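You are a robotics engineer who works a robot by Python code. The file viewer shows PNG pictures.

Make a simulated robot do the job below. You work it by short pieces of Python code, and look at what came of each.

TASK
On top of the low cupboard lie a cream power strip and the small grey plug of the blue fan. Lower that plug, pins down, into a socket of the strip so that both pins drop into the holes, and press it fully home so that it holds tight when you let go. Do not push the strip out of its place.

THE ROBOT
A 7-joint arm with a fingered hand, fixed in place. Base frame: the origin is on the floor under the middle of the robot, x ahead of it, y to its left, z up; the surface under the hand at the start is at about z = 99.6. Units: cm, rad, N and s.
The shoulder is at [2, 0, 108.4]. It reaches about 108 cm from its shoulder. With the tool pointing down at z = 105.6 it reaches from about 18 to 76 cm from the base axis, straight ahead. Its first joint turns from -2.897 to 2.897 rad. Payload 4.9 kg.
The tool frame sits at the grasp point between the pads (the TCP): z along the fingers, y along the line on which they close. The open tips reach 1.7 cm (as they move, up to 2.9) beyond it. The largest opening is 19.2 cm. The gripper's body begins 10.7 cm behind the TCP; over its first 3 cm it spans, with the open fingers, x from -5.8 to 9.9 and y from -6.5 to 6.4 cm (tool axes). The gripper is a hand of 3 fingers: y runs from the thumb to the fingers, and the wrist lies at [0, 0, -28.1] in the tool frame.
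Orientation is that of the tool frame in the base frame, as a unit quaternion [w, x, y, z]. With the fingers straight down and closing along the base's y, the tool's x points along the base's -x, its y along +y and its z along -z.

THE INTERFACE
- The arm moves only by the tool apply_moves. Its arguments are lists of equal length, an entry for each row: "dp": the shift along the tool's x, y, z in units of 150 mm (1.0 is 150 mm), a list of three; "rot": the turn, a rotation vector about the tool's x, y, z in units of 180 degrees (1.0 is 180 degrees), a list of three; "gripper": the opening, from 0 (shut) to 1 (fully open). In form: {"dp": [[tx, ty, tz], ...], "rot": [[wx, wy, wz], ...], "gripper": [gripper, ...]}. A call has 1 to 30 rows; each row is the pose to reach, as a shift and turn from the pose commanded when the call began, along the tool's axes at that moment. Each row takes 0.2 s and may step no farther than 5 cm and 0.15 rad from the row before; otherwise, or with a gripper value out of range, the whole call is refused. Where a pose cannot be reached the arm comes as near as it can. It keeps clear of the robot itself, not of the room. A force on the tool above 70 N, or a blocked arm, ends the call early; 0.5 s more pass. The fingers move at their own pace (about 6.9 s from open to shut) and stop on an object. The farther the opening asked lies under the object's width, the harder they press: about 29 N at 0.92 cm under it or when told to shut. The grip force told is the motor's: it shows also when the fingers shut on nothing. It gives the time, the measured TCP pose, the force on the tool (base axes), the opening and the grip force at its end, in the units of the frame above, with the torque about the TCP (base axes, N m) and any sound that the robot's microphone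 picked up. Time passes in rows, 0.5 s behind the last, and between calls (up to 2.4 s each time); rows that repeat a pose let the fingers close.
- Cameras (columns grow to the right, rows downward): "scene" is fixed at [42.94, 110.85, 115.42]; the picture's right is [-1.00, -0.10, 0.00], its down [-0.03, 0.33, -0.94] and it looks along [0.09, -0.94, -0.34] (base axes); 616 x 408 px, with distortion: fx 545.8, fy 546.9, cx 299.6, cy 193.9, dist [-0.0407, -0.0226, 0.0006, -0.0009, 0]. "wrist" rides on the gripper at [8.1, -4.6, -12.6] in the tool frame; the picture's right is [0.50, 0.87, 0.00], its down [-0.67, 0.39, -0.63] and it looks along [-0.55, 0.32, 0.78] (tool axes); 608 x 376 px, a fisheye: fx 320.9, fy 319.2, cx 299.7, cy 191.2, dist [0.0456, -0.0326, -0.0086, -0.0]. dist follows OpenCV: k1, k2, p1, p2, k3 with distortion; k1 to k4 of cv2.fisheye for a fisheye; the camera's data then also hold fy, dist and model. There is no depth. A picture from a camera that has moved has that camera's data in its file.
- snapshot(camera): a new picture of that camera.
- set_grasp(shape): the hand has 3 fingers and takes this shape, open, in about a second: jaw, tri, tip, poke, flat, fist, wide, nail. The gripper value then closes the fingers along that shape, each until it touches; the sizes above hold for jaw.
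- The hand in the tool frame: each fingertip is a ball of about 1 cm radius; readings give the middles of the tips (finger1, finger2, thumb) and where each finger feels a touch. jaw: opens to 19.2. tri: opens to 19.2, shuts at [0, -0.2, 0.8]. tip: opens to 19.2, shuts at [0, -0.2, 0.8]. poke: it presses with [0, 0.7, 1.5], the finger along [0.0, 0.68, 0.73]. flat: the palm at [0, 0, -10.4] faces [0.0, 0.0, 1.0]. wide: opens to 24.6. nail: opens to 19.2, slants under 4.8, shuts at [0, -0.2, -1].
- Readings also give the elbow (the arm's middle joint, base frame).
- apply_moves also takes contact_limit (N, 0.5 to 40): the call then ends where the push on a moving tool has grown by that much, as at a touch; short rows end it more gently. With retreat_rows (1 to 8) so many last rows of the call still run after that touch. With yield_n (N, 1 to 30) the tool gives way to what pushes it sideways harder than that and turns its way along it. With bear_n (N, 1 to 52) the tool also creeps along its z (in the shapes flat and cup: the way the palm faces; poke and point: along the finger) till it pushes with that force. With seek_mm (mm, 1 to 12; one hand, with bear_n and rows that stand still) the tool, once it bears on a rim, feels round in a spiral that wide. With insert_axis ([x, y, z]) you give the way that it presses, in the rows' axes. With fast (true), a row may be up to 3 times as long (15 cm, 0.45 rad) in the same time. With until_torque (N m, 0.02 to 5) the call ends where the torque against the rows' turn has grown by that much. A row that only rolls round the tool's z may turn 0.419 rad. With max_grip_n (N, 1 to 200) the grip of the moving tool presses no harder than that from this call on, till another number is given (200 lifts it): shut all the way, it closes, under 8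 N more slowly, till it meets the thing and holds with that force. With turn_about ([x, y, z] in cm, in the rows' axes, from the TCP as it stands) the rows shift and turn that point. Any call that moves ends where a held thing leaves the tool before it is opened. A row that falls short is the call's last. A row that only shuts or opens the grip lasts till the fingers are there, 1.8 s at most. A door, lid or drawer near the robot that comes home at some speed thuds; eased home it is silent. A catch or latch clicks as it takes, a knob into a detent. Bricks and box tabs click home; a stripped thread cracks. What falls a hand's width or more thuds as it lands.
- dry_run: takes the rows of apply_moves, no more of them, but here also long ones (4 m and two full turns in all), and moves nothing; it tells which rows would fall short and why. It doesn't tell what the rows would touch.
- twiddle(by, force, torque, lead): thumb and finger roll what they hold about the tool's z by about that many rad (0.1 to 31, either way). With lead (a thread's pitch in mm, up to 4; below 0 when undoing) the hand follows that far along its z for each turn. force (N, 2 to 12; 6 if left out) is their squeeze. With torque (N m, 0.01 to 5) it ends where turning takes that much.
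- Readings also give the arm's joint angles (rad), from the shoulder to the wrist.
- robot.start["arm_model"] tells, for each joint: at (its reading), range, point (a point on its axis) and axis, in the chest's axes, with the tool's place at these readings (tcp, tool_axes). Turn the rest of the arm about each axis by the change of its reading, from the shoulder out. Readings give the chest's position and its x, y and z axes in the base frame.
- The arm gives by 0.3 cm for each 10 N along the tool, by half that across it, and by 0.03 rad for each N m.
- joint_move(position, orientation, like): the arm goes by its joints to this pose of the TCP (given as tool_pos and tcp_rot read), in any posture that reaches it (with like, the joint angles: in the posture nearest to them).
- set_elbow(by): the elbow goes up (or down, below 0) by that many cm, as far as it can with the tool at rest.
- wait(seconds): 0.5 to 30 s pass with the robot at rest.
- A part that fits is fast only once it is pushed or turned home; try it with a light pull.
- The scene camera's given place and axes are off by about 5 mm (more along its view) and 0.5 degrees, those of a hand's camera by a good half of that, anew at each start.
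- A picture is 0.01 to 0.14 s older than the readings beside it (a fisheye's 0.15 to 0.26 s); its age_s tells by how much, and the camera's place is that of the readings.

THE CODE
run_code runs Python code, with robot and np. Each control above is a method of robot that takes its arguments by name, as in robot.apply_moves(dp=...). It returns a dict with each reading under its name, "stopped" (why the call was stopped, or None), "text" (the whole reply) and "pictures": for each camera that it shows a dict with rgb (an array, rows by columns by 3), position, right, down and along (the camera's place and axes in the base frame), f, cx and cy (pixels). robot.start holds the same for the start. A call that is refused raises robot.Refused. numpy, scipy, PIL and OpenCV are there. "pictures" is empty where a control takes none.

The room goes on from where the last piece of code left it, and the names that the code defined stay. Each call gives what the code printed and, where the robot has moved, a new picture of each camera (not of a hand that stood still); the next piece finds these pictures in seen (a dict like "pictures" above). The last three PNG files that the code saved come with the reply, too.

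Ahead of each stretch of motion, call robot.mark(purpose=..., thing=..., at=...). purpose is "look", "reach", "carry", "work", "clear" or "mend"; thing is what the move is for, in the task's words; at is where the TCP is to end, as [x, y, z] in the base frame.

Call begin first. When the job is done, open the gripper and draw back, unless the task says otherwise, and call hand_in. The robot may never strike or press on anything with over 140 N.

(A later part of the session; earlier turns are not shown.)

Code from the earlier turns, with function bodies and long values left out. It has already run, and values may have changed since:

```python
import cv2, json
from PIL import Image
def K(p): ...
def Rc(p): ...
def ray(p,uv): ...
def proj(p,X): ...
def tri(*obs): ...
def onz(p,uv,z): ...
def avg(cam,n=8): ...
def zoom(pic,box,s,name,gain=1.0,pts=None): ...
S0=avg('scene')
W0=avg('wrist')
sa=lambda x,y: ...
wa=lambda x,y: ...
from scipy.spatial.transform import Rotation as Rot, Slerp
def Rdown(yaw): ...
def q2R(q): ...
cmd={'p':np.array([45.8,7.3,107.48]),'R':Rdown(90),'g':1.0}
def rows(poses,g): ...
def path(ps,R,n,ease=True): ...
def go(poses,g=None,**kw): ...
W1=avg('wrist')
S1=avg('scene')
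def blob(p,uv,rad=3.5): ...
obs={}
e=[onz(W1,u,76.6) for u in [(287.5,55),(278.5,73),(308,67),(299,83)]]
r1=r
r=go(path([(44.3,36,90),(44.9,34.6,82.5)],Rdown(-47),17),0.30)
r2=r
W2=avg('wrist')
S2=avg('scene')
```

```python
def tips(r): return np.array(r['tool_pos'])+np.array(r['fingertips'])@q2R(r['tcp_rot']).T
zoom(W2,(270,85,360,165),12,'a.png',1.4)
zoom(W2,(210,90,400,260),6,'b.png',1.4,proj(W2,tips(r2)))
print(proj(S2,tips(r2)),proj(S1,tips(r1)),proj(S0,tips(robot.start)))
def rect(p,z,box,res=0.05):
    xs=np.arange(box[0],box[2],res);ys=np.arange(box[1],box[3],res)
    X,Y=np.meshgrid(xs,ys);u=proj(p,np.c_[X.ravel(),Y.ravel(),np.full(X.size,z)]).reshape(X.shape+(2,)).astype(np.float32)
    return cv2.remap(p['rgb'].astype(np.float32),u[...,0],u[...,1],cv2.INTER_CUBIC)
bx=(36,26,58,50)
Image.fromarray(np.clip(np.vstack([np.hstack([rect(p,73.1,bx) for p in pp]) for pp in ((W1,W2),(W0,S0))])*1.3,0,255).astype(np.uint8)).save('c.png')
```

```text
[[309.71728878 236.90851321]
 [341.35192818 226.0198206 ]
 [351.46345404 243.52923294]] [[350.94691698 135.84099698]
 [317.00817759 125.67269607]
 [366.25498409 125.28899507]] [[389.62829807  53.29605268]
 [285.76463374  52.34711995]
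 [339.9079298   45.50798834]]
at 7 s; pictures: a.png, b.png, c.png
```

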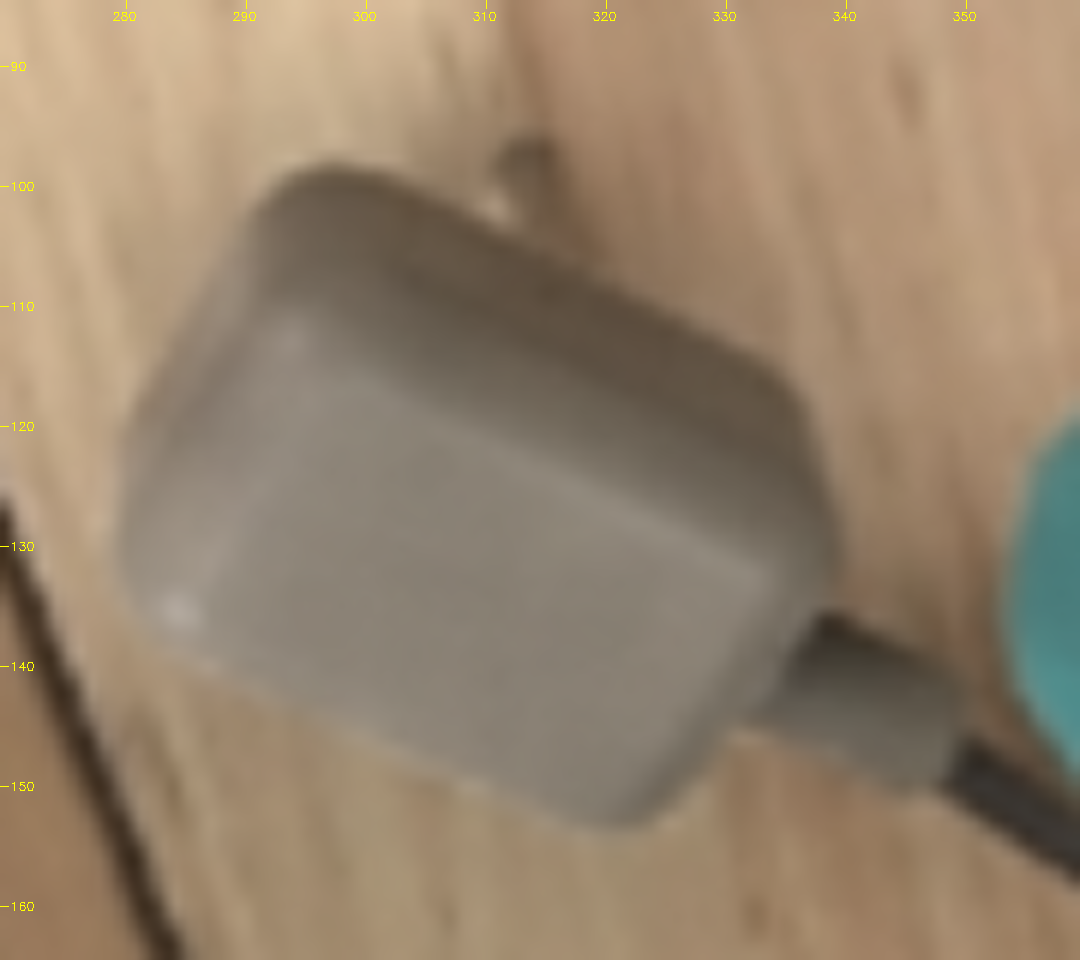

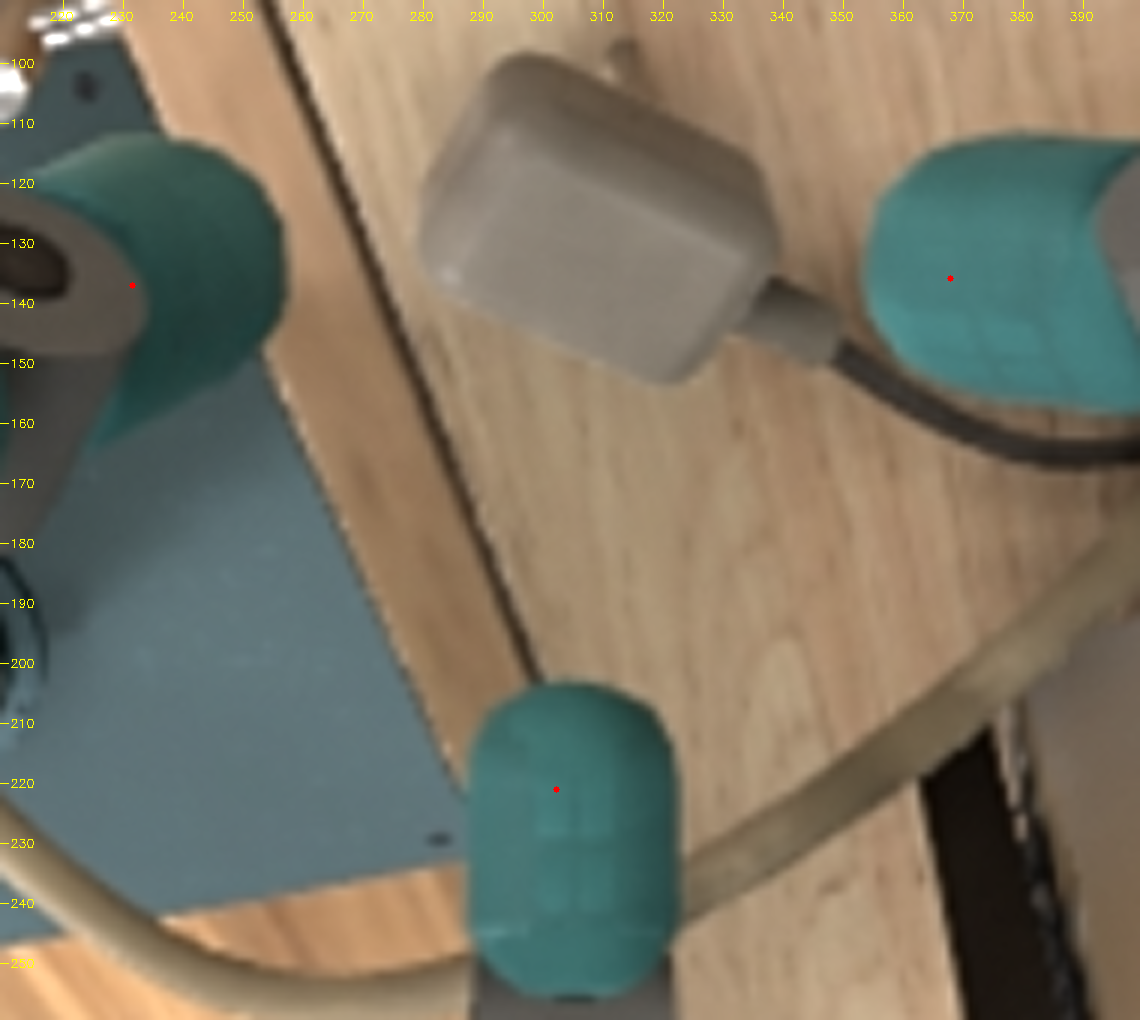

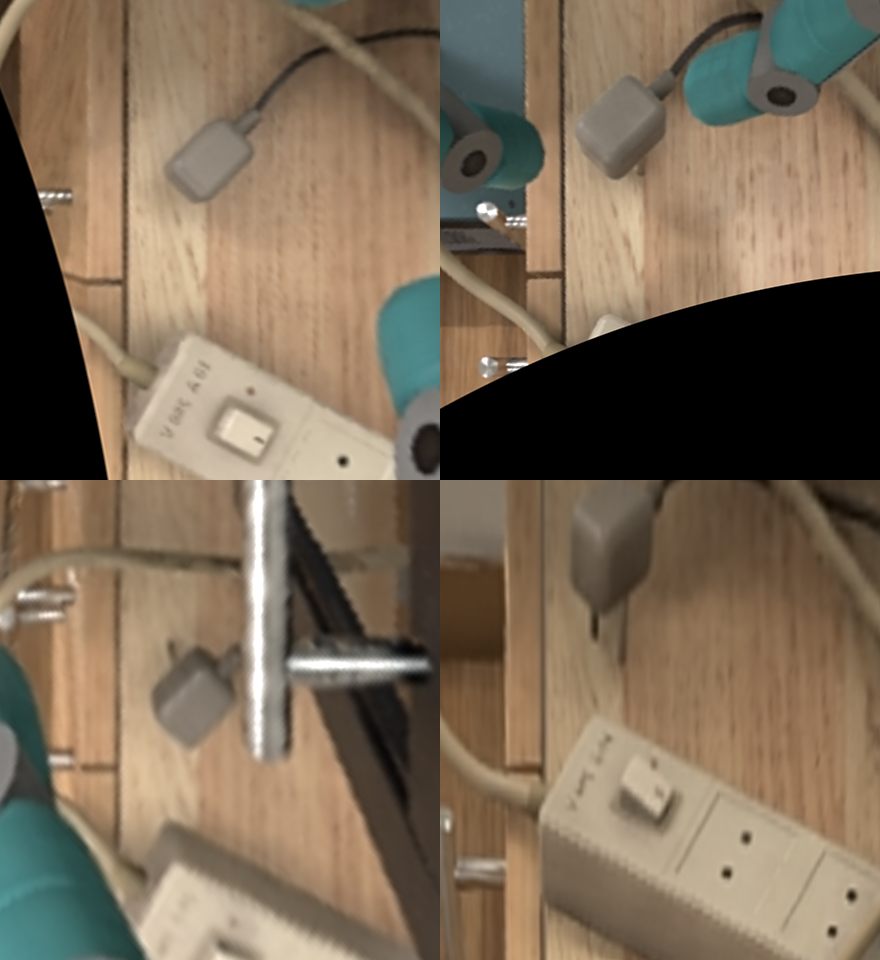

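```python
from scipy.optimize import least_squares
from scipy.ndimage import map_coordinates, gaussian_filter1d
def samp(p,U): return np.stack([map_coordinates(p['rgb'][...,c].astype(float),[U[:,1],U[:,0]],order=3) for c in range(3)],1)
def arc(p,c,R,a0,a1,n=9,w=None):
    out=[];w=w or max(3,R*.3)
    for a in np.radians(np.linspace(a0,a1,n)):
        t=np.arange(R-w,R+w,.1);U=np.array(c)+t[:,None]*[np.cos(a),np.sin(a)]
        v=samp(p,U);g=np.linalg.norm(gaussian_filter1d(v,4,axis=0,order=1,mode='nearest'),axis=1);out.append(U[g.argmax()])
    return np.array(out)
views={'S0':S0,'S1':S1,'S2':S2,'W0':W0,'W1':W1,'W2':W2}
rd={'0':robot.start,'1':r1,'2':r2}
tipobs=[('W2',0,arc(W2,(375,133),21,110,260)),('W2',1,arc(W2,(305,220),17,190,350)),('W2',2,arc(W2,(236,134),21,-80,30)),
('W1',0,arc(W1,(380,132),21,110,260)),('W1',1,arc(W1,(304.5,223.5),17,190,350)),('W1',2,arc(W1,(231,130),21,-60,60)),
('S2',0,arc(S2,(313.5,244),6.5,-20,130)),('S2',1,arc(S2,(346.5,232),6.3,40,170)),('S2',2,arc(S2,(356.3,250.5),6.7,50,200)),
('S0',0,arc(S0,(394,56),6,0,170)),('S0',1,arc(S0,(288,55),6,20,180)),('S0',2,arc(S0,(342.5,48.5),5.3,10,170))]
z2=lambda L,x0,y0,s:np.array([(x0+x/s-.5,y0+y/s-.5) for x,y in L])
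sil={'W2':z2([(330,162),(400,175),(460,202),(640,290),(720,332),(790,385),(822,460),(840,550),(700,765),(660,812),(610,832),(520,805),(400,752),(280,698),(170,655),(122,590),(118,500),(135,405),(185,315),(245,220),(280,178)],270,85,12),
'W1':z2([(415,178),(480,196),(560,235),(630,275),(662,340),(650,430),(590,530),(530,630),(490,688),(440,710),(380,695),(225,630),(195,570),(208,490),(262,385),(325,265),(365,200)],265,40,15),
'W0':z2([(620,320),(520,334),(390,358),(320,380),(298,450),(345,635),(390,664),(500,650),(620,630),(685,605),(702,520),(703,420),(670,355)],420,100,18),
'S0':z2([(490,310),(570,328),(650,362),(710,398),(722,470),(718,560),(660,603),(560,638),(490,612),(400,565),(338,525),(327,460),(420,328)],305,240,16)}
pts={'h1a':[('S0',obs['h1a'][0][1]),('W0',obs['h1a'][1][1]),('W1',obs['h1a'][2][1])],
'h1b':[('S0',obs['h1b'][0][1]),('W0',obs['h1b'][1][1]),('W1',obs['h1b'][2][1])],
'h2b':[('S0',obs['h2b'][0][1]),('W0',obs['h2b'][1][1]),('W1',obs['h2b'][2][1])],
'h2a':[('S0',blob(S0,sa(428,457),3)),('W0',blob(W0,wa(315,739),2.5))],
'h3a':[('S0',blob(S0,sa(257,495),3)),('W0',blob(W0,wa(270,836),2))],
'h3b':[('S0',blob(S0,sa(272,528),3)),('W0',blob(W0,wa(309,835),2.5))]}
rp=lambda p,x,y:proj(p,[36+x*.05,26+y*.05,73.1])[0]
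pts['T']=[('W1',rp(W1,124,283)),('W2',rp(W2,123,275)),('W0',rp(W0,116,288)),('S0',rp(S0,102,288))]
def corr(p,v):
    q=dict(p);R=Rc(p);u,_,vt=np.linalg.svd(R);R=u@vt
    q['position']=np.array(p['position'])+R@v[:3];R=R@Rot.from_rotvec(v[3:]).as_matrix()
    q['right'],q['down'],q['along']=R.T;return q
def rays(p,U):
    a=np.array(U,float).reshape(-1,1,2)
    n=(cv2.fisheye.undistortPoints if p['model']=='fisheye' else cv2.undistortPoints)(a,K(p),np.array(p['dist'],float)).reshape(-1,2)
    d=np.c_[n,np.ones(len(n))]@Rc(p).T;return np.array(p['position']),d/np.linalg.norm(d,axis=1,keepdims=True)
def silres(p,U,c,R,h,rr):
    o,d=rays(p,U);o=(o-c)@R;d=d@R;t0=-(d@o)
    def f(t):
        q=np.abs(o+d*t[:,None])-(h-rr);return np.linalg.norm(np.maximum(q,0),axis=1)+np.minimum(q.max(1),0)-rr
    a=t0-3;b=t0+3
    for i in range(32):
        m1=a+(b-a)*.45;m2=b-(b-a)*.45;k=f(m1)<f(m2);b=np.where(k,m2,b);a=np.where(k,a,m1)
    return f((a+b)/2)/t0*p['f']
def bundle():
    wk=[k for k in views if k[0]=='W'];pk=list(pts)
    x0=np.r_[np.zeros(12),45.3,34.4,76,np.radians(-44),1.6,1.2,1.1,.4,1.0,np.zeros(6*len(wk)),np.concatenate([tri(*[(views[v],u) for v,u in pts[k]])[0] for k in pk])]
    def cams(x): return {k:corr(p,x[6:12] if k[0]=='S' else x[:6]+x[21+6*wk.index(k):27+6*wk.index(k)]) for k,p in views.items()}
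    def res(x,show=False):
        C=cams(x);out={'prior':np.r_[x[:3]/.3,x[3:6]/.006,x[6:9]/.6,x[9:12]/.009,(x[21:21+6*len(wk)].reshape(-1,6)/[.03,.03,.03,.0012,.0012,.0012]).ravel()]}
        X=dict(zip(pk,x[21+6*len(wk):].reshape(-1,3)))
        for k in pk: out[k]=np.concatenate([(proj(C[v],X[k])[0]-u)/(.25 if k[0]=='h' else .7) for v,u in pts[k]])
        out['flat']=np.array([X[k][2]-X['h1a'][2] for k in pk if k[0]=='h'])/.02
        for v,U in sil.items(): out['sil'+v]=silres(C[v],U,x[12:15],Rot.from_euler('z',x[15]).as_matrix(),x[16:19],x[19])/.6
        for v,i,U in tipobs:
            o,d=rays(C[v],U);c=tips(rd[v[1:]])[i]-o;out['tip%s%d'%(v,i)]=(np.linalg.norm(np.cross(d,c),axis=1)-x[20])/.15
        if show:
            for k,v in out.items(): print(k,np.sqrt(np.mean(v**2)).round(2),end='; ')
            print();print({k:v.round(2) for k,v in X.items()});return X
        return np.concatenate(list(out.values()))
    s=least_squares(res,x0,diff_step=None,x_scale='jac',loss='soft_l1',f_scale=1.5,jac='3-point',max_nfev=40)
    X=res(s.x,True);sd=np.sqrt(np.diag(np.linalg.inv(s.jac.T@s.jac)))
    print('wrist',s.x[:6].round(4),'scene',s.x[6:12].round(4));print('plug',s.x[12:21].round(3),np.degrees(s.x[15]),sd[12:21].round(3))
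    return s.x,cams(s.x),X
xb,C,XP=bundle()
```

```text
prior 0.85; h1a 0.16; h1b 0.18; h2b 0.73; h2a 0.1; h3a 0.34; h3b 0.25; T 0.73; flat 0.08; silW2 0.44; silW1 0.48; silW0 0.33; silS0 0.58; tipW20 0.43; tipW21 0.91; tipW22 0.57; tipW10 0.76; tipW11 0.31; tipW12 0.94; tipS20 1.07; tipS21 0.47; tipS22 0.38; tipS00 0.62; tipS01 0.69; tipS02 0.19; 
{'h1a': array([51.42, 47.91, 76.85]), 'h1b': array([50.52, 49.57, 76.85]), 'h2b': array([55.38, 52.22, 76.85]), 'h2a': array([56.26, 50.54, 76.85]), 'h3a': array([61.09, 53.11, 76.84]), 'h3b': array([60.18, 54.81, 76.85]), 'T': array([42.04, 39.91, 73.91])}
wrist [-0.4789  0.0137 -0.0664 -0.0022  0.0067  0.0065] scene [-0.3064 -0.1723  1.3517  0.0078 -0.0033  0.0083]
plug [45.232 34.301 76.782 -0.789  1.747  1.275  1.08   0.638  1.059] -45.23328743929513 [0.032 0.049 0.068 0.014 0.026 0.025 0.043 0.066 0.025]
at 7 s; pictures: none, as the robot has not moved
```

```python
print('oven corner',tri((C['S0'],(320,108)),(C['W0'],(450,224))))
from scipy.ndimage import gaussian_filter
def match(a,b,cent,z,half=1.6,srch=.6,res=.04,thr=.6,tag='g'):
    n=0
    for x,y in cent:
        def hp(p,h):
            g=rect(p,z,(x-h-.6,y-h-.6,x+h+.6+res/2,y+h+.6+res/2),res).mean(2);g=gaussian_filter(g,1.8)-gaussian_filter(g,7);m=int(round(.6/res));g=g[m:-m,m:-m]
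            return (g-0.7*gaussian_filter1d(g,15,axis=0)).astype(np.float32)
        A=hp(C[a],half);B=hp(C[b],half+srch);M=cv2.matchTemplate(B,A,cv2.TM_CCOEFF_NORMED);j,i=np.unravel_index(M.argmax(),M.shape)
        if not(0<i<M.shape[1]-1 and 0<j<M.shape[0]-1): print((x,y),'edge');continue
        di=.5*(M[j,i-1]-M[j,i+1])/(M[j,i-1]-2*M[j,i]+M[j,i+1]);dj=.5*(M[j-1,i]-M[j+1,i])/(M[j-1,i]-2*M[j,i]+M[j+1,i])
        d=(np.array([i+di,j+dj])-(np.array(M.shape[::-1])-1)/2)*res
        print((x,y),d.round(2),round(float(M.max()),2))
        if M.max()>thr: pts['%s%s%s_%g_%g'%(tag,a,b,x,y)]=[(a,proj(C[a],[x,y,z])[0]),(b,proj(C[b],[x+d[0],y+d[1],z])[0])]
match('W1','W2',[(44.3,39),(47.5,39),(50.5,38),(49.8,35),(53,36),(55.5,37)],73.9)
match('W1','S0',[(49.8,38),(53,37),(53,40)],73.9)
Image.fromarray(np.clip(np.vstack([np.hstack([rect(C[p],73.9,bx) for p in pp]) for pp in (('W1','W2'),('W0','S0'))])*1.3,0,255).astype(np.uint8)).save('c.png')
xb,C,XP=bundle()
zoom(W2,(210,90,400,260),6,'b.png',1.4,np.vstack([proj(C['W2'],tips(r2))]+[U for v,i,U in tipobs if v=='W2']))
zoom(S2,(290,210,380,300),10,'a.png',1.4,np.vstack([proj(C['S2'],tips(r2))]+[U for v,i,U in tipobs if v=='S2']))
```

```text
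oven corner (array([48.61, 25.36, 99.9 ]), [0.11, 0.11])
(44.3, 39) [-0.05 -0.13] 0.96
(47.5, 39) [-0.06 -0.19] 0.82
(50.5, 38) [-0.09 -0.18] 0.72
(49.8, 35) [-0.1  -0.18] 0.68
(53, 36) [-0.1  -0.22] 0.69
(55.5, 37) [-0.1  -0.24] 0.79
(49.8, 38) [-0.02 -0.52] 0.64
(53, 37) [-0.02 -0.5 ] 0.76
(53, 40) [-0.01 -0.51] 0.63
prior 0.85; h1a 0.19; h1b 0.17; h2b 0.72; h2a 0.11; h3a 0.32; h3b 0.25; T 0.64; gW1W2_44.3_39 0.29; gW1W2_47.5_39 0.43; gW1W2_50.5_38 0.15; gW1W2_49.8_35 0.06; gW1W2_53_36 0.04; gW1W2_55.5_37 0.0; gW1S0_49.8_38 0.12; gW1S0_53_37 0.1; gW1S0_53_40 0.13; flat 0.07; silW2 0.46; silW1 0.55; silW0 0.33; silS0 0.59; tipW20 0.43; tipW21 0.9; tipW22 0.56; tipW10 0.76; tipW11 0.33; tipW12 0.95; tipS20 1.07; tipS21 0.47; tipS22 0.38; tipS00 0.61; tipS01 0.7; tipS02 0.19; 
{'h1a': array([51.42, 47.9 , 76.84]), 'h1b': array([50.52, 49.56, 76.84]), 'h2b': array([55.38, 52.22, 76.84]), 'h2a': array([56.26, 50.54, 76.84]), 'h3a': array([61.09, 53.11, 76.84]), 'h3b': array([60.18, 54.81, 76.84]), 'T': array([42.04, 39.91, 73.91]), 'gW1W2_44.3_39': array([44.27, 38.94, 74.14]), 'gW1W2_47.5_39': array([47.42, 38.92, 74.3 ]), 'gW1W2_50.5_38': array([50.34, 37.97, 74.36]), 'gW1W2_49.8_35': array([49.65, 35.01, 74.33]), 'gW1W2_53_36': array([52.74, 36.01, 74.48]), 'gW1W2_55.5_37': array([55.14, 37.  , 74.59]), 'gW1S0_49.8_38': array([49.71, 37.98, 74.18]), 'gW1S0_53_37': array([52.9 , 36.99, 74.17]), 'gW1S0_53_40': array([52.9 , 39.97, 74.17])}
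wrist [-0.4683  0.0067 -0.0922 -0.0029  0.0063  0.0055] scene [-0.3285 -0.1792  1.3476  0.0077 -0.003   0.008 ]
plug [45.232 34.291 76.776 -0.789  1.75   1.277  1.08   0.64   1.057] -45.226997616617794 [0.031 0.049 0.068 0.014 0.026 0.025 0.043 0.066 0.025]
at 7 s; pictures: c.png, b.png, a.png
```

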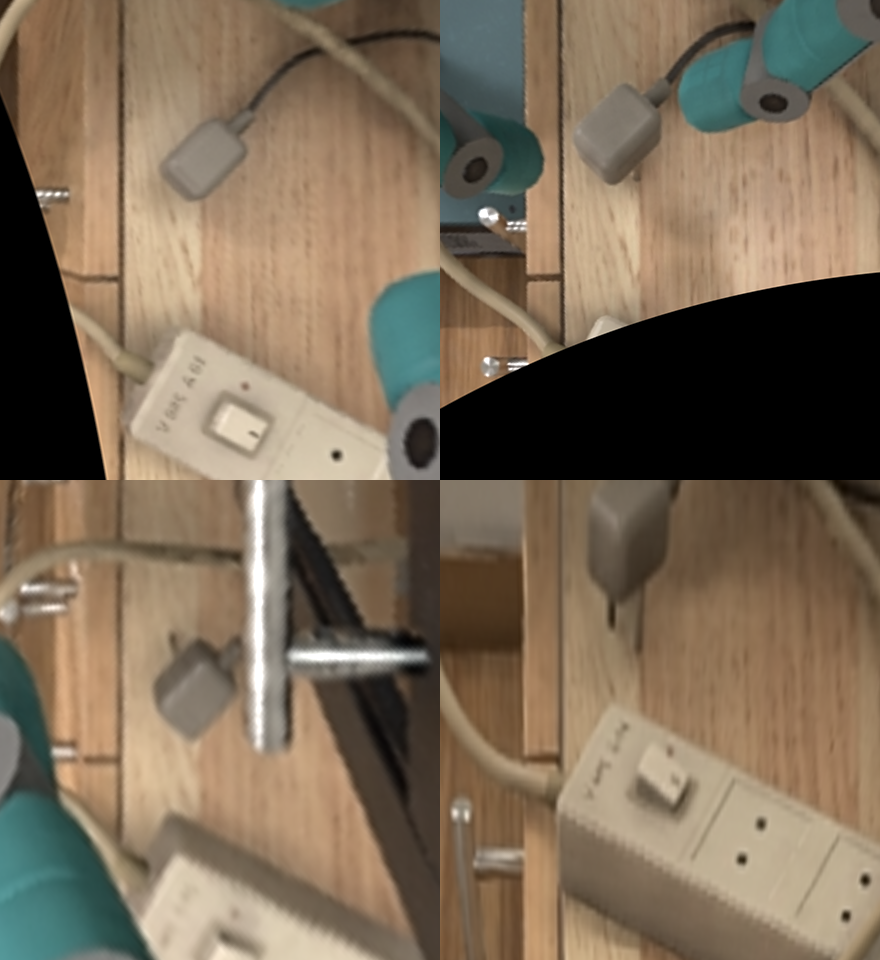

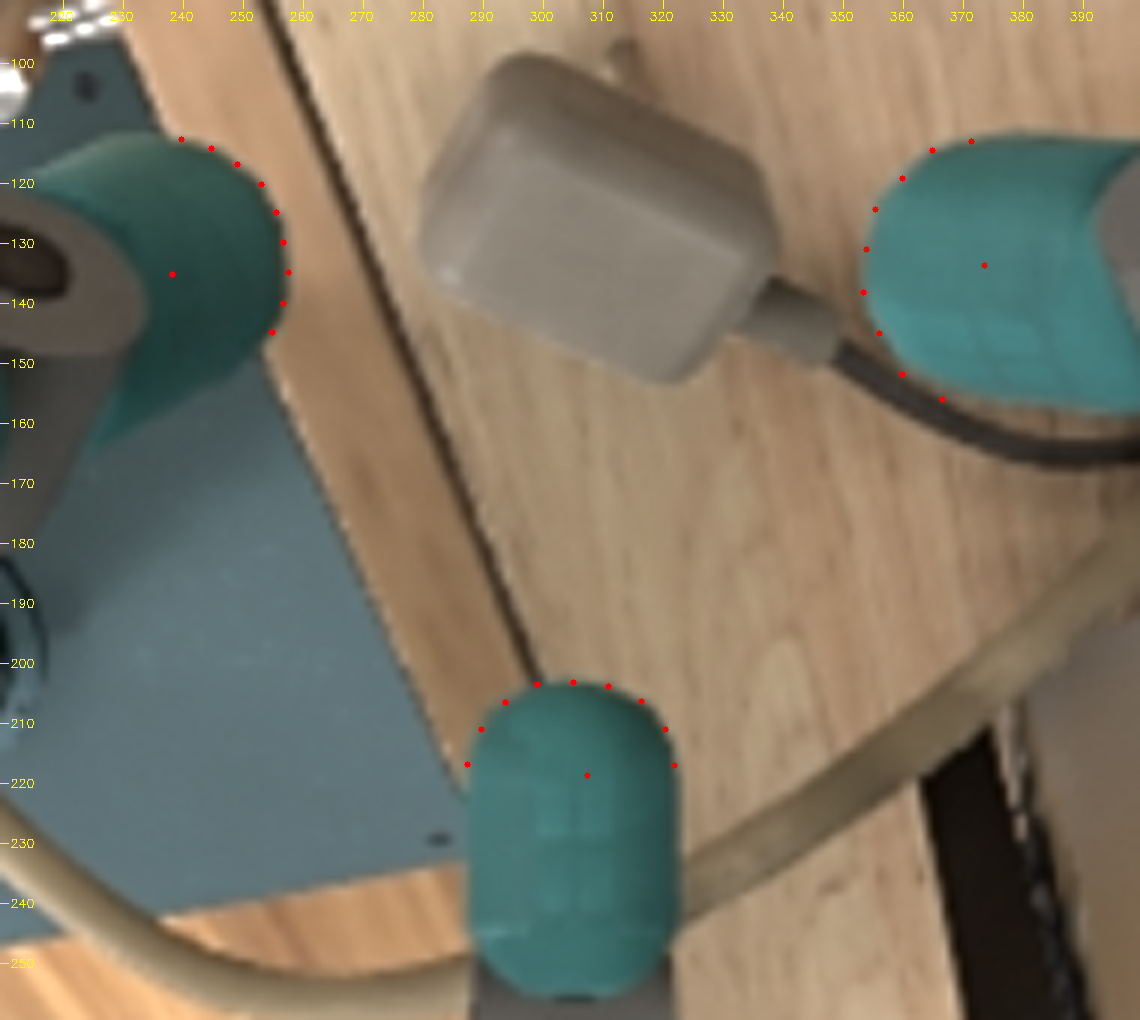

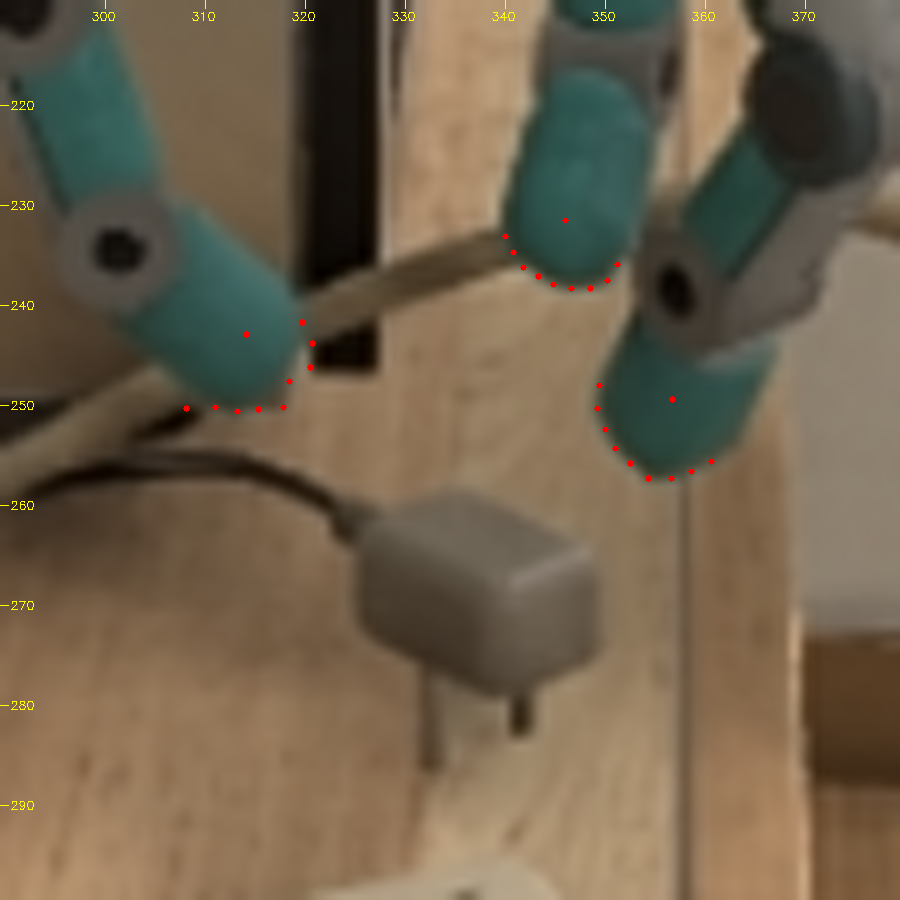

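```python
def corr(p,v,k=None):
    q=dict(p);R=Rc(p);u,_,vt=np.linalg.svd(R);R=u@vt
    q['position']=np.array(p['position'])+R@v[:3];R=R@Rot.from_rotvec(v[3:]).as_matrix()
    q['right'],q['down'],q['along']=R.T
    if k is not None: q['f']=p['f']*(1+k[0]);q['fy']=p['fy']*(1+k[0]);q['cx']=p['cx']+k[1];q['cy']=p['cy']+k[2]
    return q
def bundle(sf=.01,sc=1.5,sp=.03,sr=.0012):
    wk=[k for k in views if k[0]=='W'];pk=list(pts);n0=27;n1=n0+6*len(wk)
    x0=np.r_[np.zeros(12),45.3,34.4,76.7,np.radians(-44),1.7,1.25,1.1,.5,1.0,np.zeros(6),np.zeros(6*len(wk)),np.concatenate([tri(*[(views[v],u) for v,u in pts[k]])[0] for k in pk])]
    def cams(x): return {k:(corr(p,x[6:12],x[24:27]) if k[0]=='S' else corr(p,x[:6]+x[n0+6*wk.index(k):n0+6+6*wk.index(k)],x[21:24])) for k,p in views.items()}
    def res(x,show=False):
        C=cams(x);out={'prior':np.r_[x[:3]/.3,x[3:6]/.006,x[6:9]/[.5,.5,1],x[9:12]/.009,x[21:27]/[sf,sc,sc,sf,sc,sc],(x[n0:n1].reshape(-1,6)/[sp,sp,sp,sr,sr,sr]).ravel()]}
        X=dict(zip(pk,x[n1:].reshape(-1,3)))
        for k in pk: out[k]=np.concatenate([(proj(C[v],X[k])[0]-u)/(.25 if k[0] in 'hg' else .7) for v,u in pts[k]])
        out['flat']=np.array([X[k][2]-X['h1a'][2] for k in pk if k[0]=='h'])/.02
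        gz=np.array([X[k][2] for k in pk if k[0]=='g']);out['gflat']=(gz-gz.mean())/.02
        for v,U in sil.items(): out['sil'+v]=silres(C[v],U,x[12:15],Rot.from_euler('z',x[15]).as_matrix(),x[16:19],x[19])/.6
        for v,i,U in tipobs:
            o,d=rays(C[v],U);c=tips(rd[v[1:]])[i]-o;out['tip%s%d'%(v,i)]=(np.linalg.norm(np.cross(d,c),axis=1)-x[20])/.2
        if show:
            for k,v in out.items(): print(k,np.sqrt(np.mean(v**2)).round(2),end='; ')
            print();print({k:v.round(2) for k,v in X.items() if k[0]!='g'},'table',gz.mean());return X
        return np.concatenate(list(out.values()))
    s=least_squares(res,x0,x_scale='jac',loss='soft_l1',f_scale=2,max_nfev=30)
    X=res(s.x,True);sd=np.sqrt(np.diag(np.linalg.inv(s.jac.T@s.jac)))
    print('cost',s.cost,'wrist',s.x[:6].round(4),'scene',s.x[6:12].round(4),'intr',s.x[21:27].round(4));print('plug',s.x[12:21].round(3),np.degrees(s.x[15]),sd[12:21].round(3))
    return s.x,cams(s.x),X
np.set_printoptions(suppress=True)
_=bundle(.0005,.3)
xb,C,XP=bundle()
print('pins',tri((C['S0'],(332.6,286.3)),(C['W2'],(313.2,98.5))),tri((C['S0'],(341.5,283)),(C['W0'],(441.3,114.3))))
```

```text
prior 0.67; h1a 0.21; h1b 0.06; h2b 0.64; h2a 0.09; h3a 0.3; h3b 0.28; T 0.37; gW1W2_44.3_39 0.62; gW1W2_47.5_39 0.5; gW1W2_50.5_38 0.01; gW1W2_49.8_35 0.16; gW1W2_53_36 0.51; gW1W2_55.5_37 0.62; gW1S0_49.8_38 0.19; gW1S0_53_37 0.1; gW1S0_53_40 0.18; flat 0.09; gflat 0.15; silW2 0.49; silW1 0.65; silW0 0.29; silS0 0.55; tipW20 0.42; tipW21 0.74; tipW22 0.46; tipW10 0.74; tipW11 0.42; tipW12 0.8; tipS20 0.86; tipS21 0.39; tipS22 0.37; tipS00 0.49; tipS01 0.56; tipS02 0.14; 
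{'h1a': array([51.41, 47.9 , 76.79]), 'h1b': array([50.51, 49.57, 76.79]), 'h2b': array([55.37, 52.23, 76.8 ]), 'h2a': array([56.25, 50.54, 76.79]), 'h3a': array([61.09, 53.13, 76.79]), 'h3b': array([60.17, 54.82, 76.79]), 'T': array([41.98, 39.91, 73.86])} table 74.11253448202325
cost 37.18565828059267 wrist [-0.3917  0.0719 -0.2671 -0.0026  0.0033  0.0023] scene [-0.3367 -0.1399  1.2722  0.0079 -0.0028  0.0073] intr [ 0.     -0.0291 -0.0045  0.      0.0089  0.0153]
plug [45.216 34.247 76.729 -0.788  1.77   1.293  1.084  0.649  1.051] -45.16644145522334 [0.034 0.048 0.074 0.014 0.025 0.024 0.042 0.066 0.03 ]
prior 0.68; h1a 0.21; h1b 0.05; h2b 0.63; h2a 0.09; h3a 0.35; h3b 0.33; T 0.33; gW1W2_44.3_39 0.62; gW1W2_47.5_39 0.47; gW1W2_50.5_38 0.01; gW1W2_49.8_35 0.16; gW1W2_53_36 0.53; gW1W2_55.5_37 0.66; gW1S0_49.8_38 0.18; gW1S0_53_37 0.08; gW1S0_53_40 0.18; flat 0.09; gflat 0.15; silW2 0.49; silW1 0.64; silW0 0.29; silS0 0.55; tipW20 0.41; tipW21 0.73; tipW22 0.47; tipW10 0.72; tipW11 0.43; tipW12 0.78; tipS20 0.84; tipS21 0.36; tipS22 0.36; tipS00 0.48; tipS01 0.53; tipS02 0.15; 
{'h1a': array([51.42, 47.91, 76.8 ]), 'h1b': array([50.51, 49.57, 76.8 ]), 'h2b': array([55.37, 52.23, 76.8 ]), 'h2a': array([56.25, 50.55, 76.8 ]), 'h3a': array([61.09, 53.13, 76.8 ]), 'h3b': array([60.17, 54.83, 76.8 ]), 'T': array([41.99, 39.92, 73.88])} table 74.14476545854973
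cost 36.81423104780159 wrist [-0.4126  0.0697 -0.3529 -0.0026  0.0029  0.0021] scene [-0.3382 -0.0696  1.063   0.0082 -0.0023  0.0077] intr [ 0.0029 -0.5611 -0.0934  0.0032  0.2498  0.3159]
plug [45.225 34.263 76.755 -0.788  1.769  1.291  1.084  0.648  1.048] -45.14128048888524 [0.037 0.054 0.082 0.014 0.025 0.024 0.042 0.066 0.03 ]
pins (array([45.85, 34.99, 74.15]), [0.03, 0.03]) (array([44.55, 33.59, 74.02]), [0.01, 0.01])
at 7 s; pictures: none, as the robot has not moved
```

```python
robot.mark(purpose='reach',thing='small grey plug',at=[45.15,34.33,77.85])
r3=r=go(path([(45.12,34.33,77.88)],Rdown(-44.5),7),0.235)
W3=avg('wrist');S3=avg('scene')
cw=lambda p:corr(p,xb[:6],xb[21:24]);cs=lambda p:corr(p,xb[6:12],xb[24:27])
print(tips(r))
zoom(W3,(210,90,400,260),6,'b.png',1.4,proj(cw(W3),np.vstack([tips(r),xb[12:15]])))
zoom(S3,(290,220,380,310),10,'a.png',1.4,proj(cs(S3),np.vstack([tips(r),xb[12:15]])))
```

```text
t: 9.2
tool_pos: [45.22, 34.28, 77.85]
tcp_rot: [0.0, 0.923, 0.384, 0.001]
ft_force: [-0.4, 0.1, -1.1]
moment: [-0.01, -0.02, 0.03]
opening: 4.47
grip_force: 0.0
shape: jaw
fingertips: [[2.7, 1.54, 0.78], [-2.69, 1.64, 0.87], [0.09, -3.16, 0.78]]
joint angles: [-0.796, 0.403, 0.431, 1.559, 0.0, 0.747, 1.58]
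elbow: [18.15, 16.4, 134.01]
joints allow a turn about the tool's z of: [1.396, -4.538]
chest position: [-0.03, -0.05, 108.4]
chest axes: [[1.0, -0.0004, 0.0], [0.0004, 1.0, -0.0001], [0.0, 0.0001, 1.0]]
[[48.217005   35.11015159 77.07617227]
 [44.48866426 31.21660572 76.97629324]
 [43.04349575 36.57194189 77.06773943]]
at 9 s; pictures: scene, wrist, b.png, a.png
```

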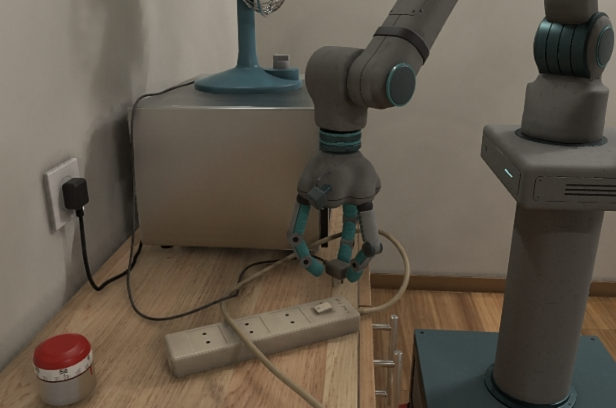

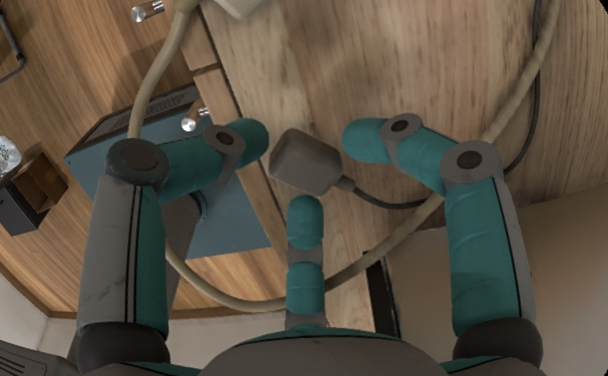

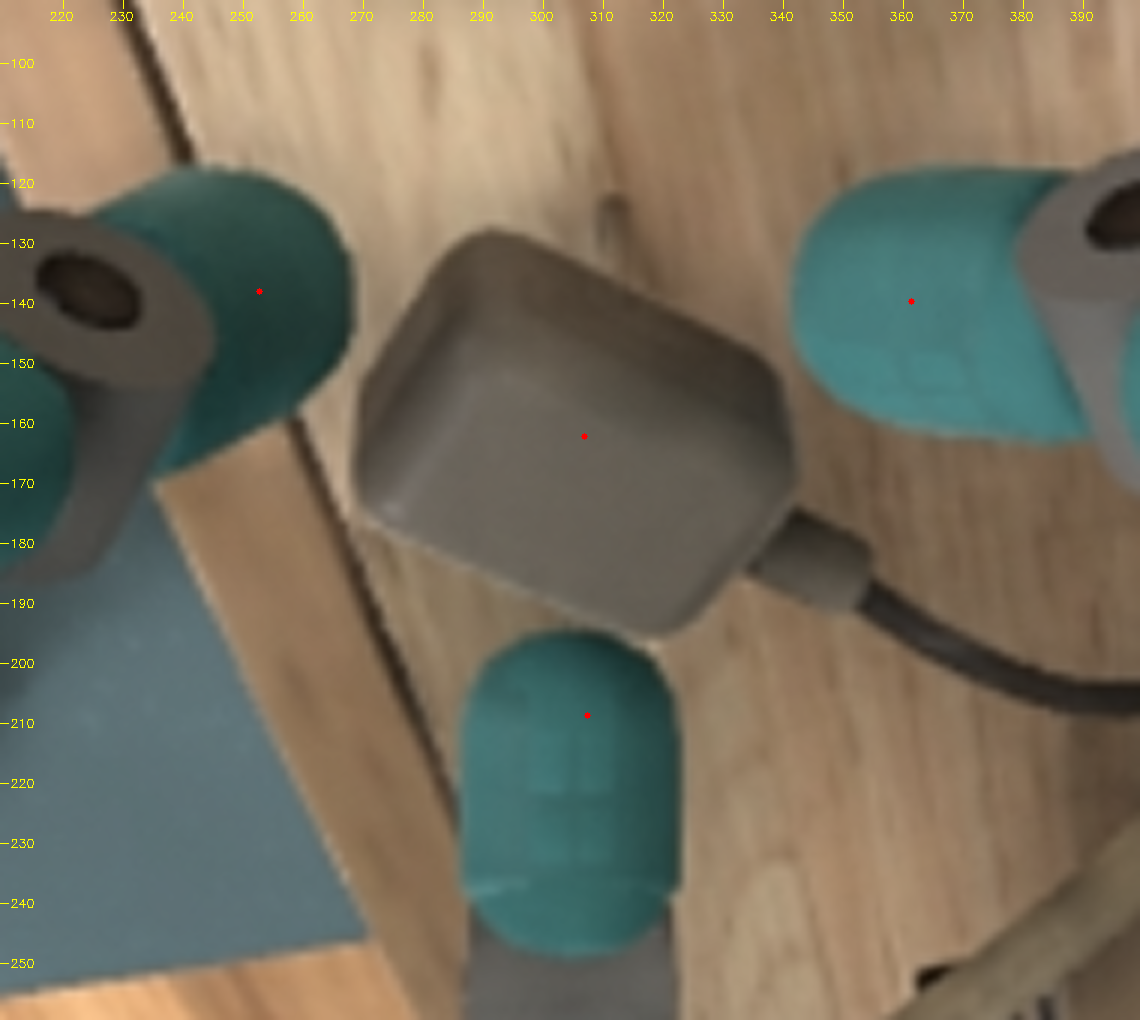

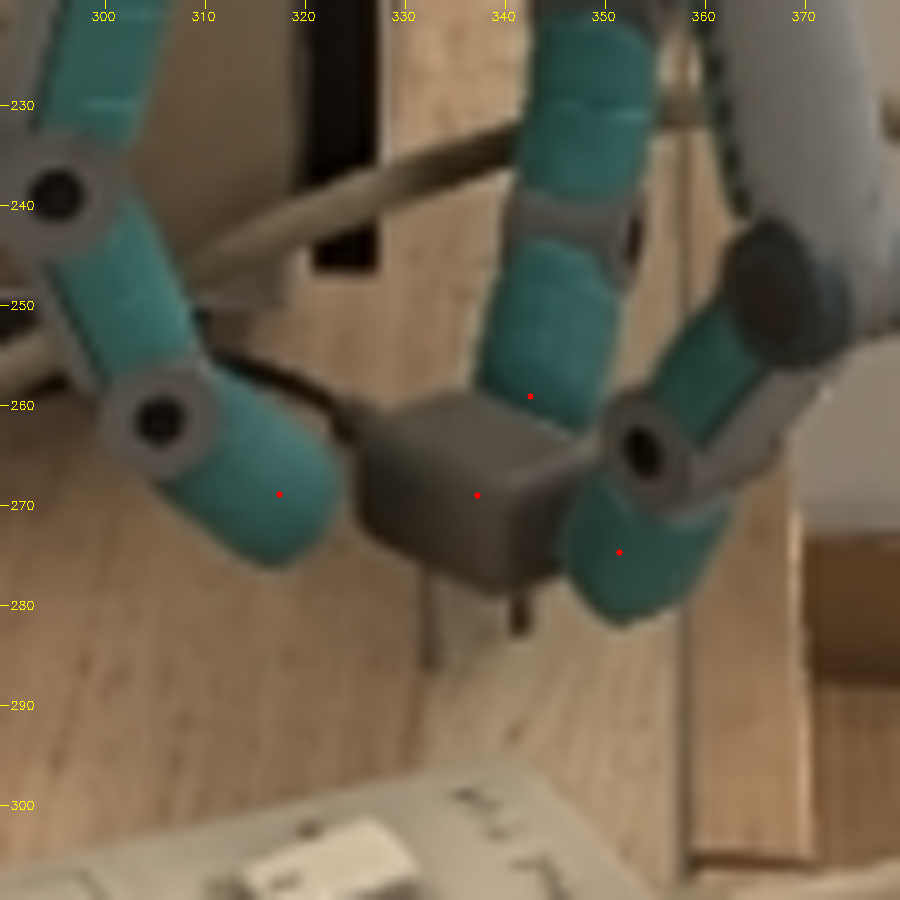

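```python
robot.mark(purpose='reach',thing='small grey plug',at=[45.15,34.33,77.85])
r4=r=go([(cmd['p'],cmd['R'])]*2,0.0,max_grip_n=25)
W4=avg('wrist');S4=avg('scene')
zoom(W4,(210,90,400,260),6,'b.png',1.4)
zoom(S4,(290,220,380,310),10,'a.png',1.4)
```

```text
t: 10.6
tool_pos: [45.22, 34.29, 77.83]
tcp_rot: [0.0, 0.923, 0.384, 0.001]
ft_force: [0.5, 0.5, 0.1]
mean force: [-0.08, 0.21, 0.21]
moment: [-0.03, 0.03, 0.01]
opening: 2.86
grip_force: 24.8
shape: jaw
fingertips: [[1.9, 1.04, 0.7], [-2.04, 1.08, 0.71], [-0.04, -2.17, 0.7]]
touch: [[1.3, 1.04, 0.74], [-1.23, 1.12, 0.76], [0.05, -1.61, 0.71]]
joint angles: [-0.796, 0.405, 0.433, 1.559, 0.0, 0.745, 1.58]
elbow: [18.15, 16.4, 134.01]
joints allow a turn about the tool's z of: [1.396, -4.538]
chest position: [-0.03, -0.05, 108.4]
chest axes: [[1.0, -0.0004, -0.0001], [0.0004, 1.0, -0.0001], [0.0001, 0.0001, 1.0]]
at 11 s; pictures: scene, wrist, b.png, a.png
```

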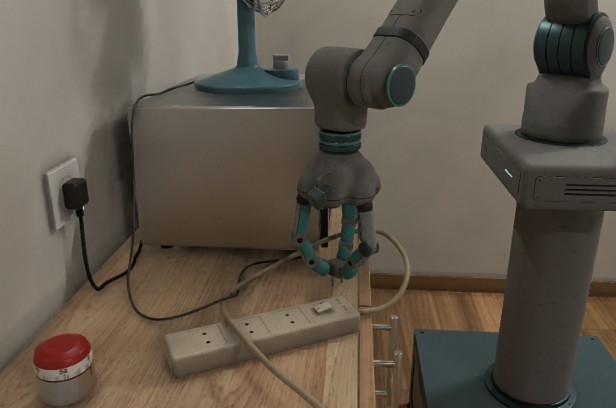

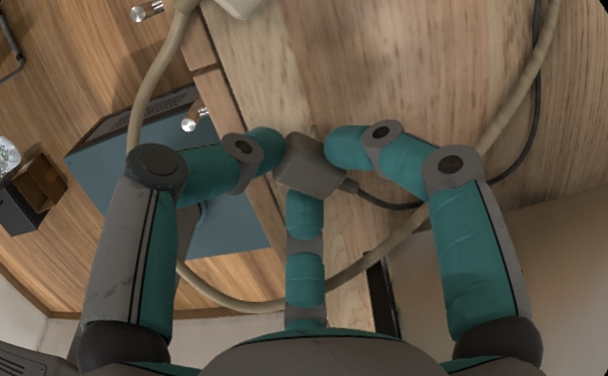

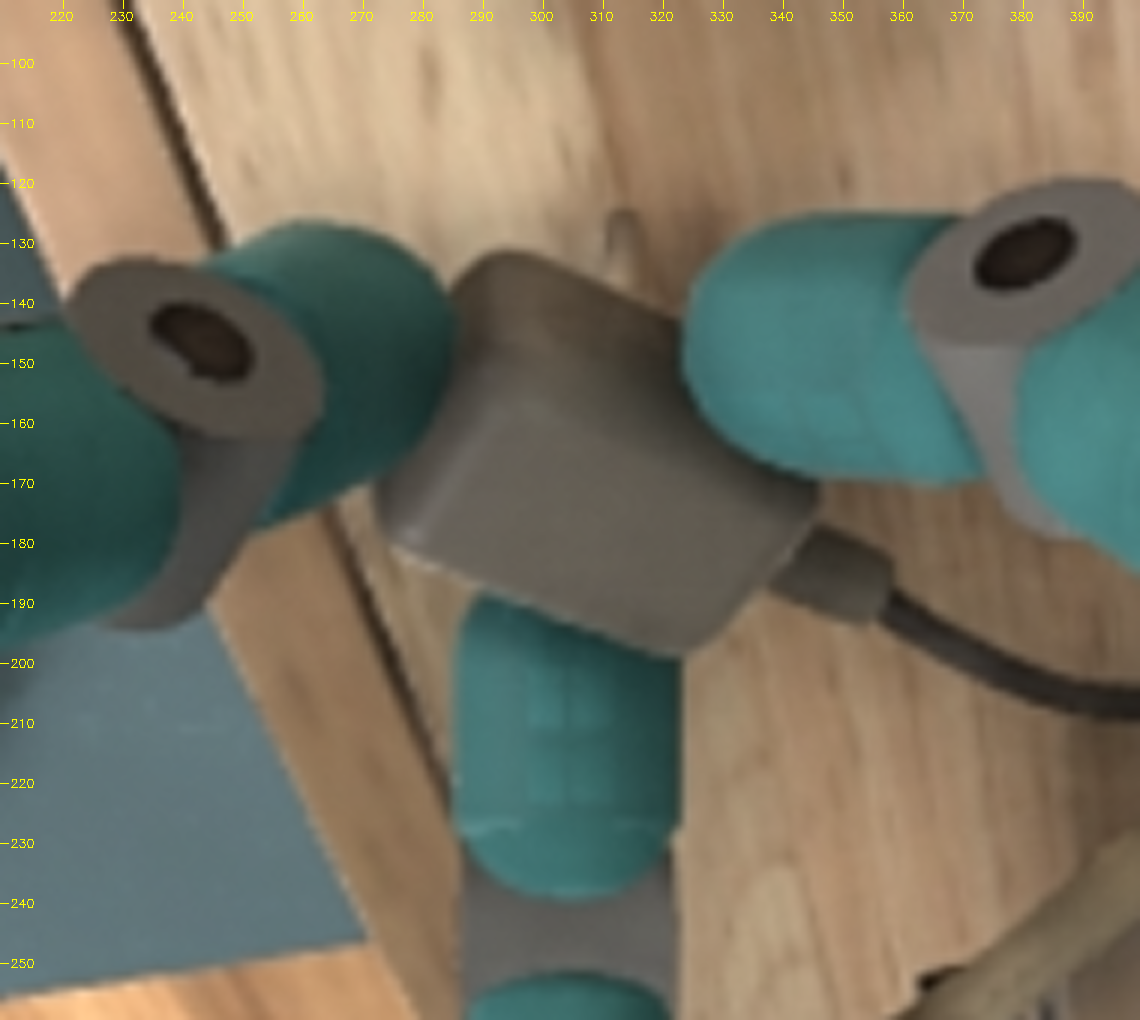

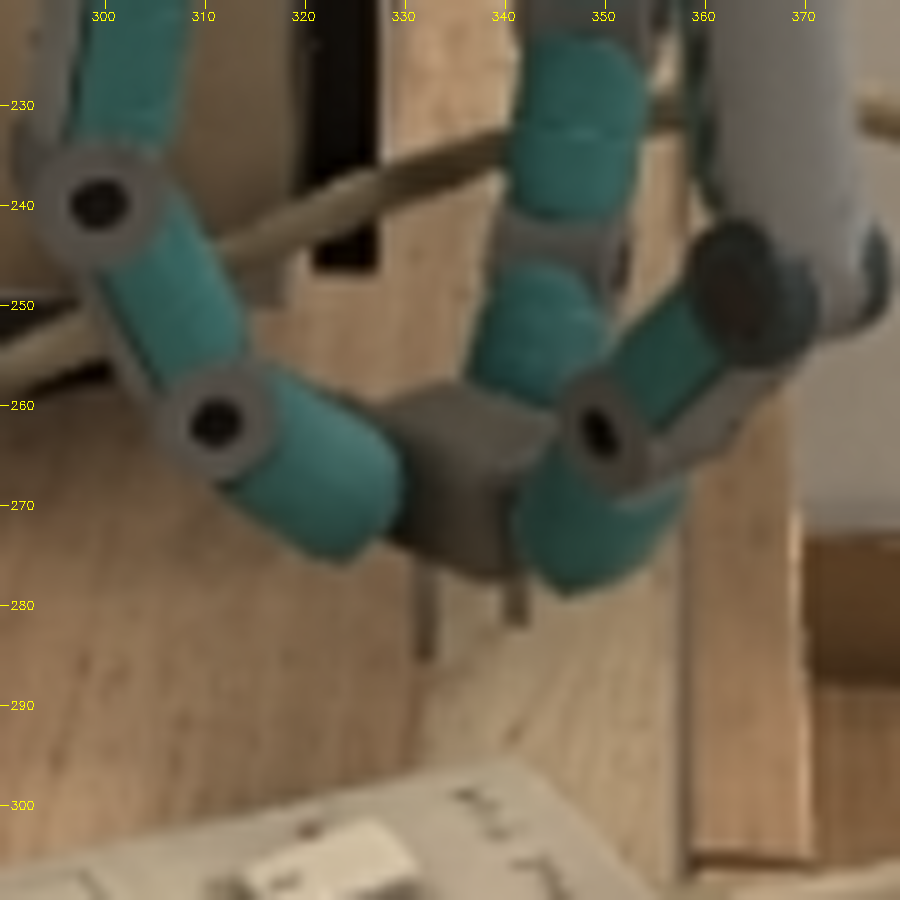

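```python
robot.mark(purpose='carry',thing='small grey plug',at=[50.85,48.68,81.5])
r5=r=go(path([(45.1,34.3,83.5),(47,39,84.5),(50.85,48.68,84.5),(50.85,48.68,81.5)],Rdown(28.45),18),0.0)
W5=avg('wrist');S5=avg('scene')
H=np.array([XP['h1a'],XP['h1b']])
zoom(W5,(210,70,400,240),6,'b.png',1.4,proj(cw(W5),H))
zoom(S5,(245,260,335,350),10,'a.png',1.4,proj(cs(S5),H))
```

```text
t: 14.5
tool_pos: [50.78, 48.78, 81.64]
tcp_rot: [0.0, 0.513, 0.858, 0.0]
ft_force: [-1.0, 0.5, 0.1]
moment: [0.0, 0.02, -0.03]
opening: 2.84
grip_force: 24.9
shape: jaw
fingertips: [[1.88, 1.15, 0.73], [-2.04, 1.08, 0.71], [0.01, -2.25, 0.64]]
touch: [[1.35, 1.09, 0.78], [-1.31, 1.04, 0.69], [0.05, -1.5, 0.69]]
joint angles: [-0.885, 0.775, 0.251, 1.065, 0.0, 1.051, 0.391]
elbow: [21.03, 23.2, 127.38]
joints allow a turn about the tool's z of: [2.618, -3.316]
chest position: [-0.03, -0.05, 108.4]
chest axes: [[1.0, -0.0004, -0.0001], [0.0004, 1.0, -0.0001], [0.0001, 0.0001, 1.0]]
at 15 s; pictures: scene, wrist, b.png, a.png
```

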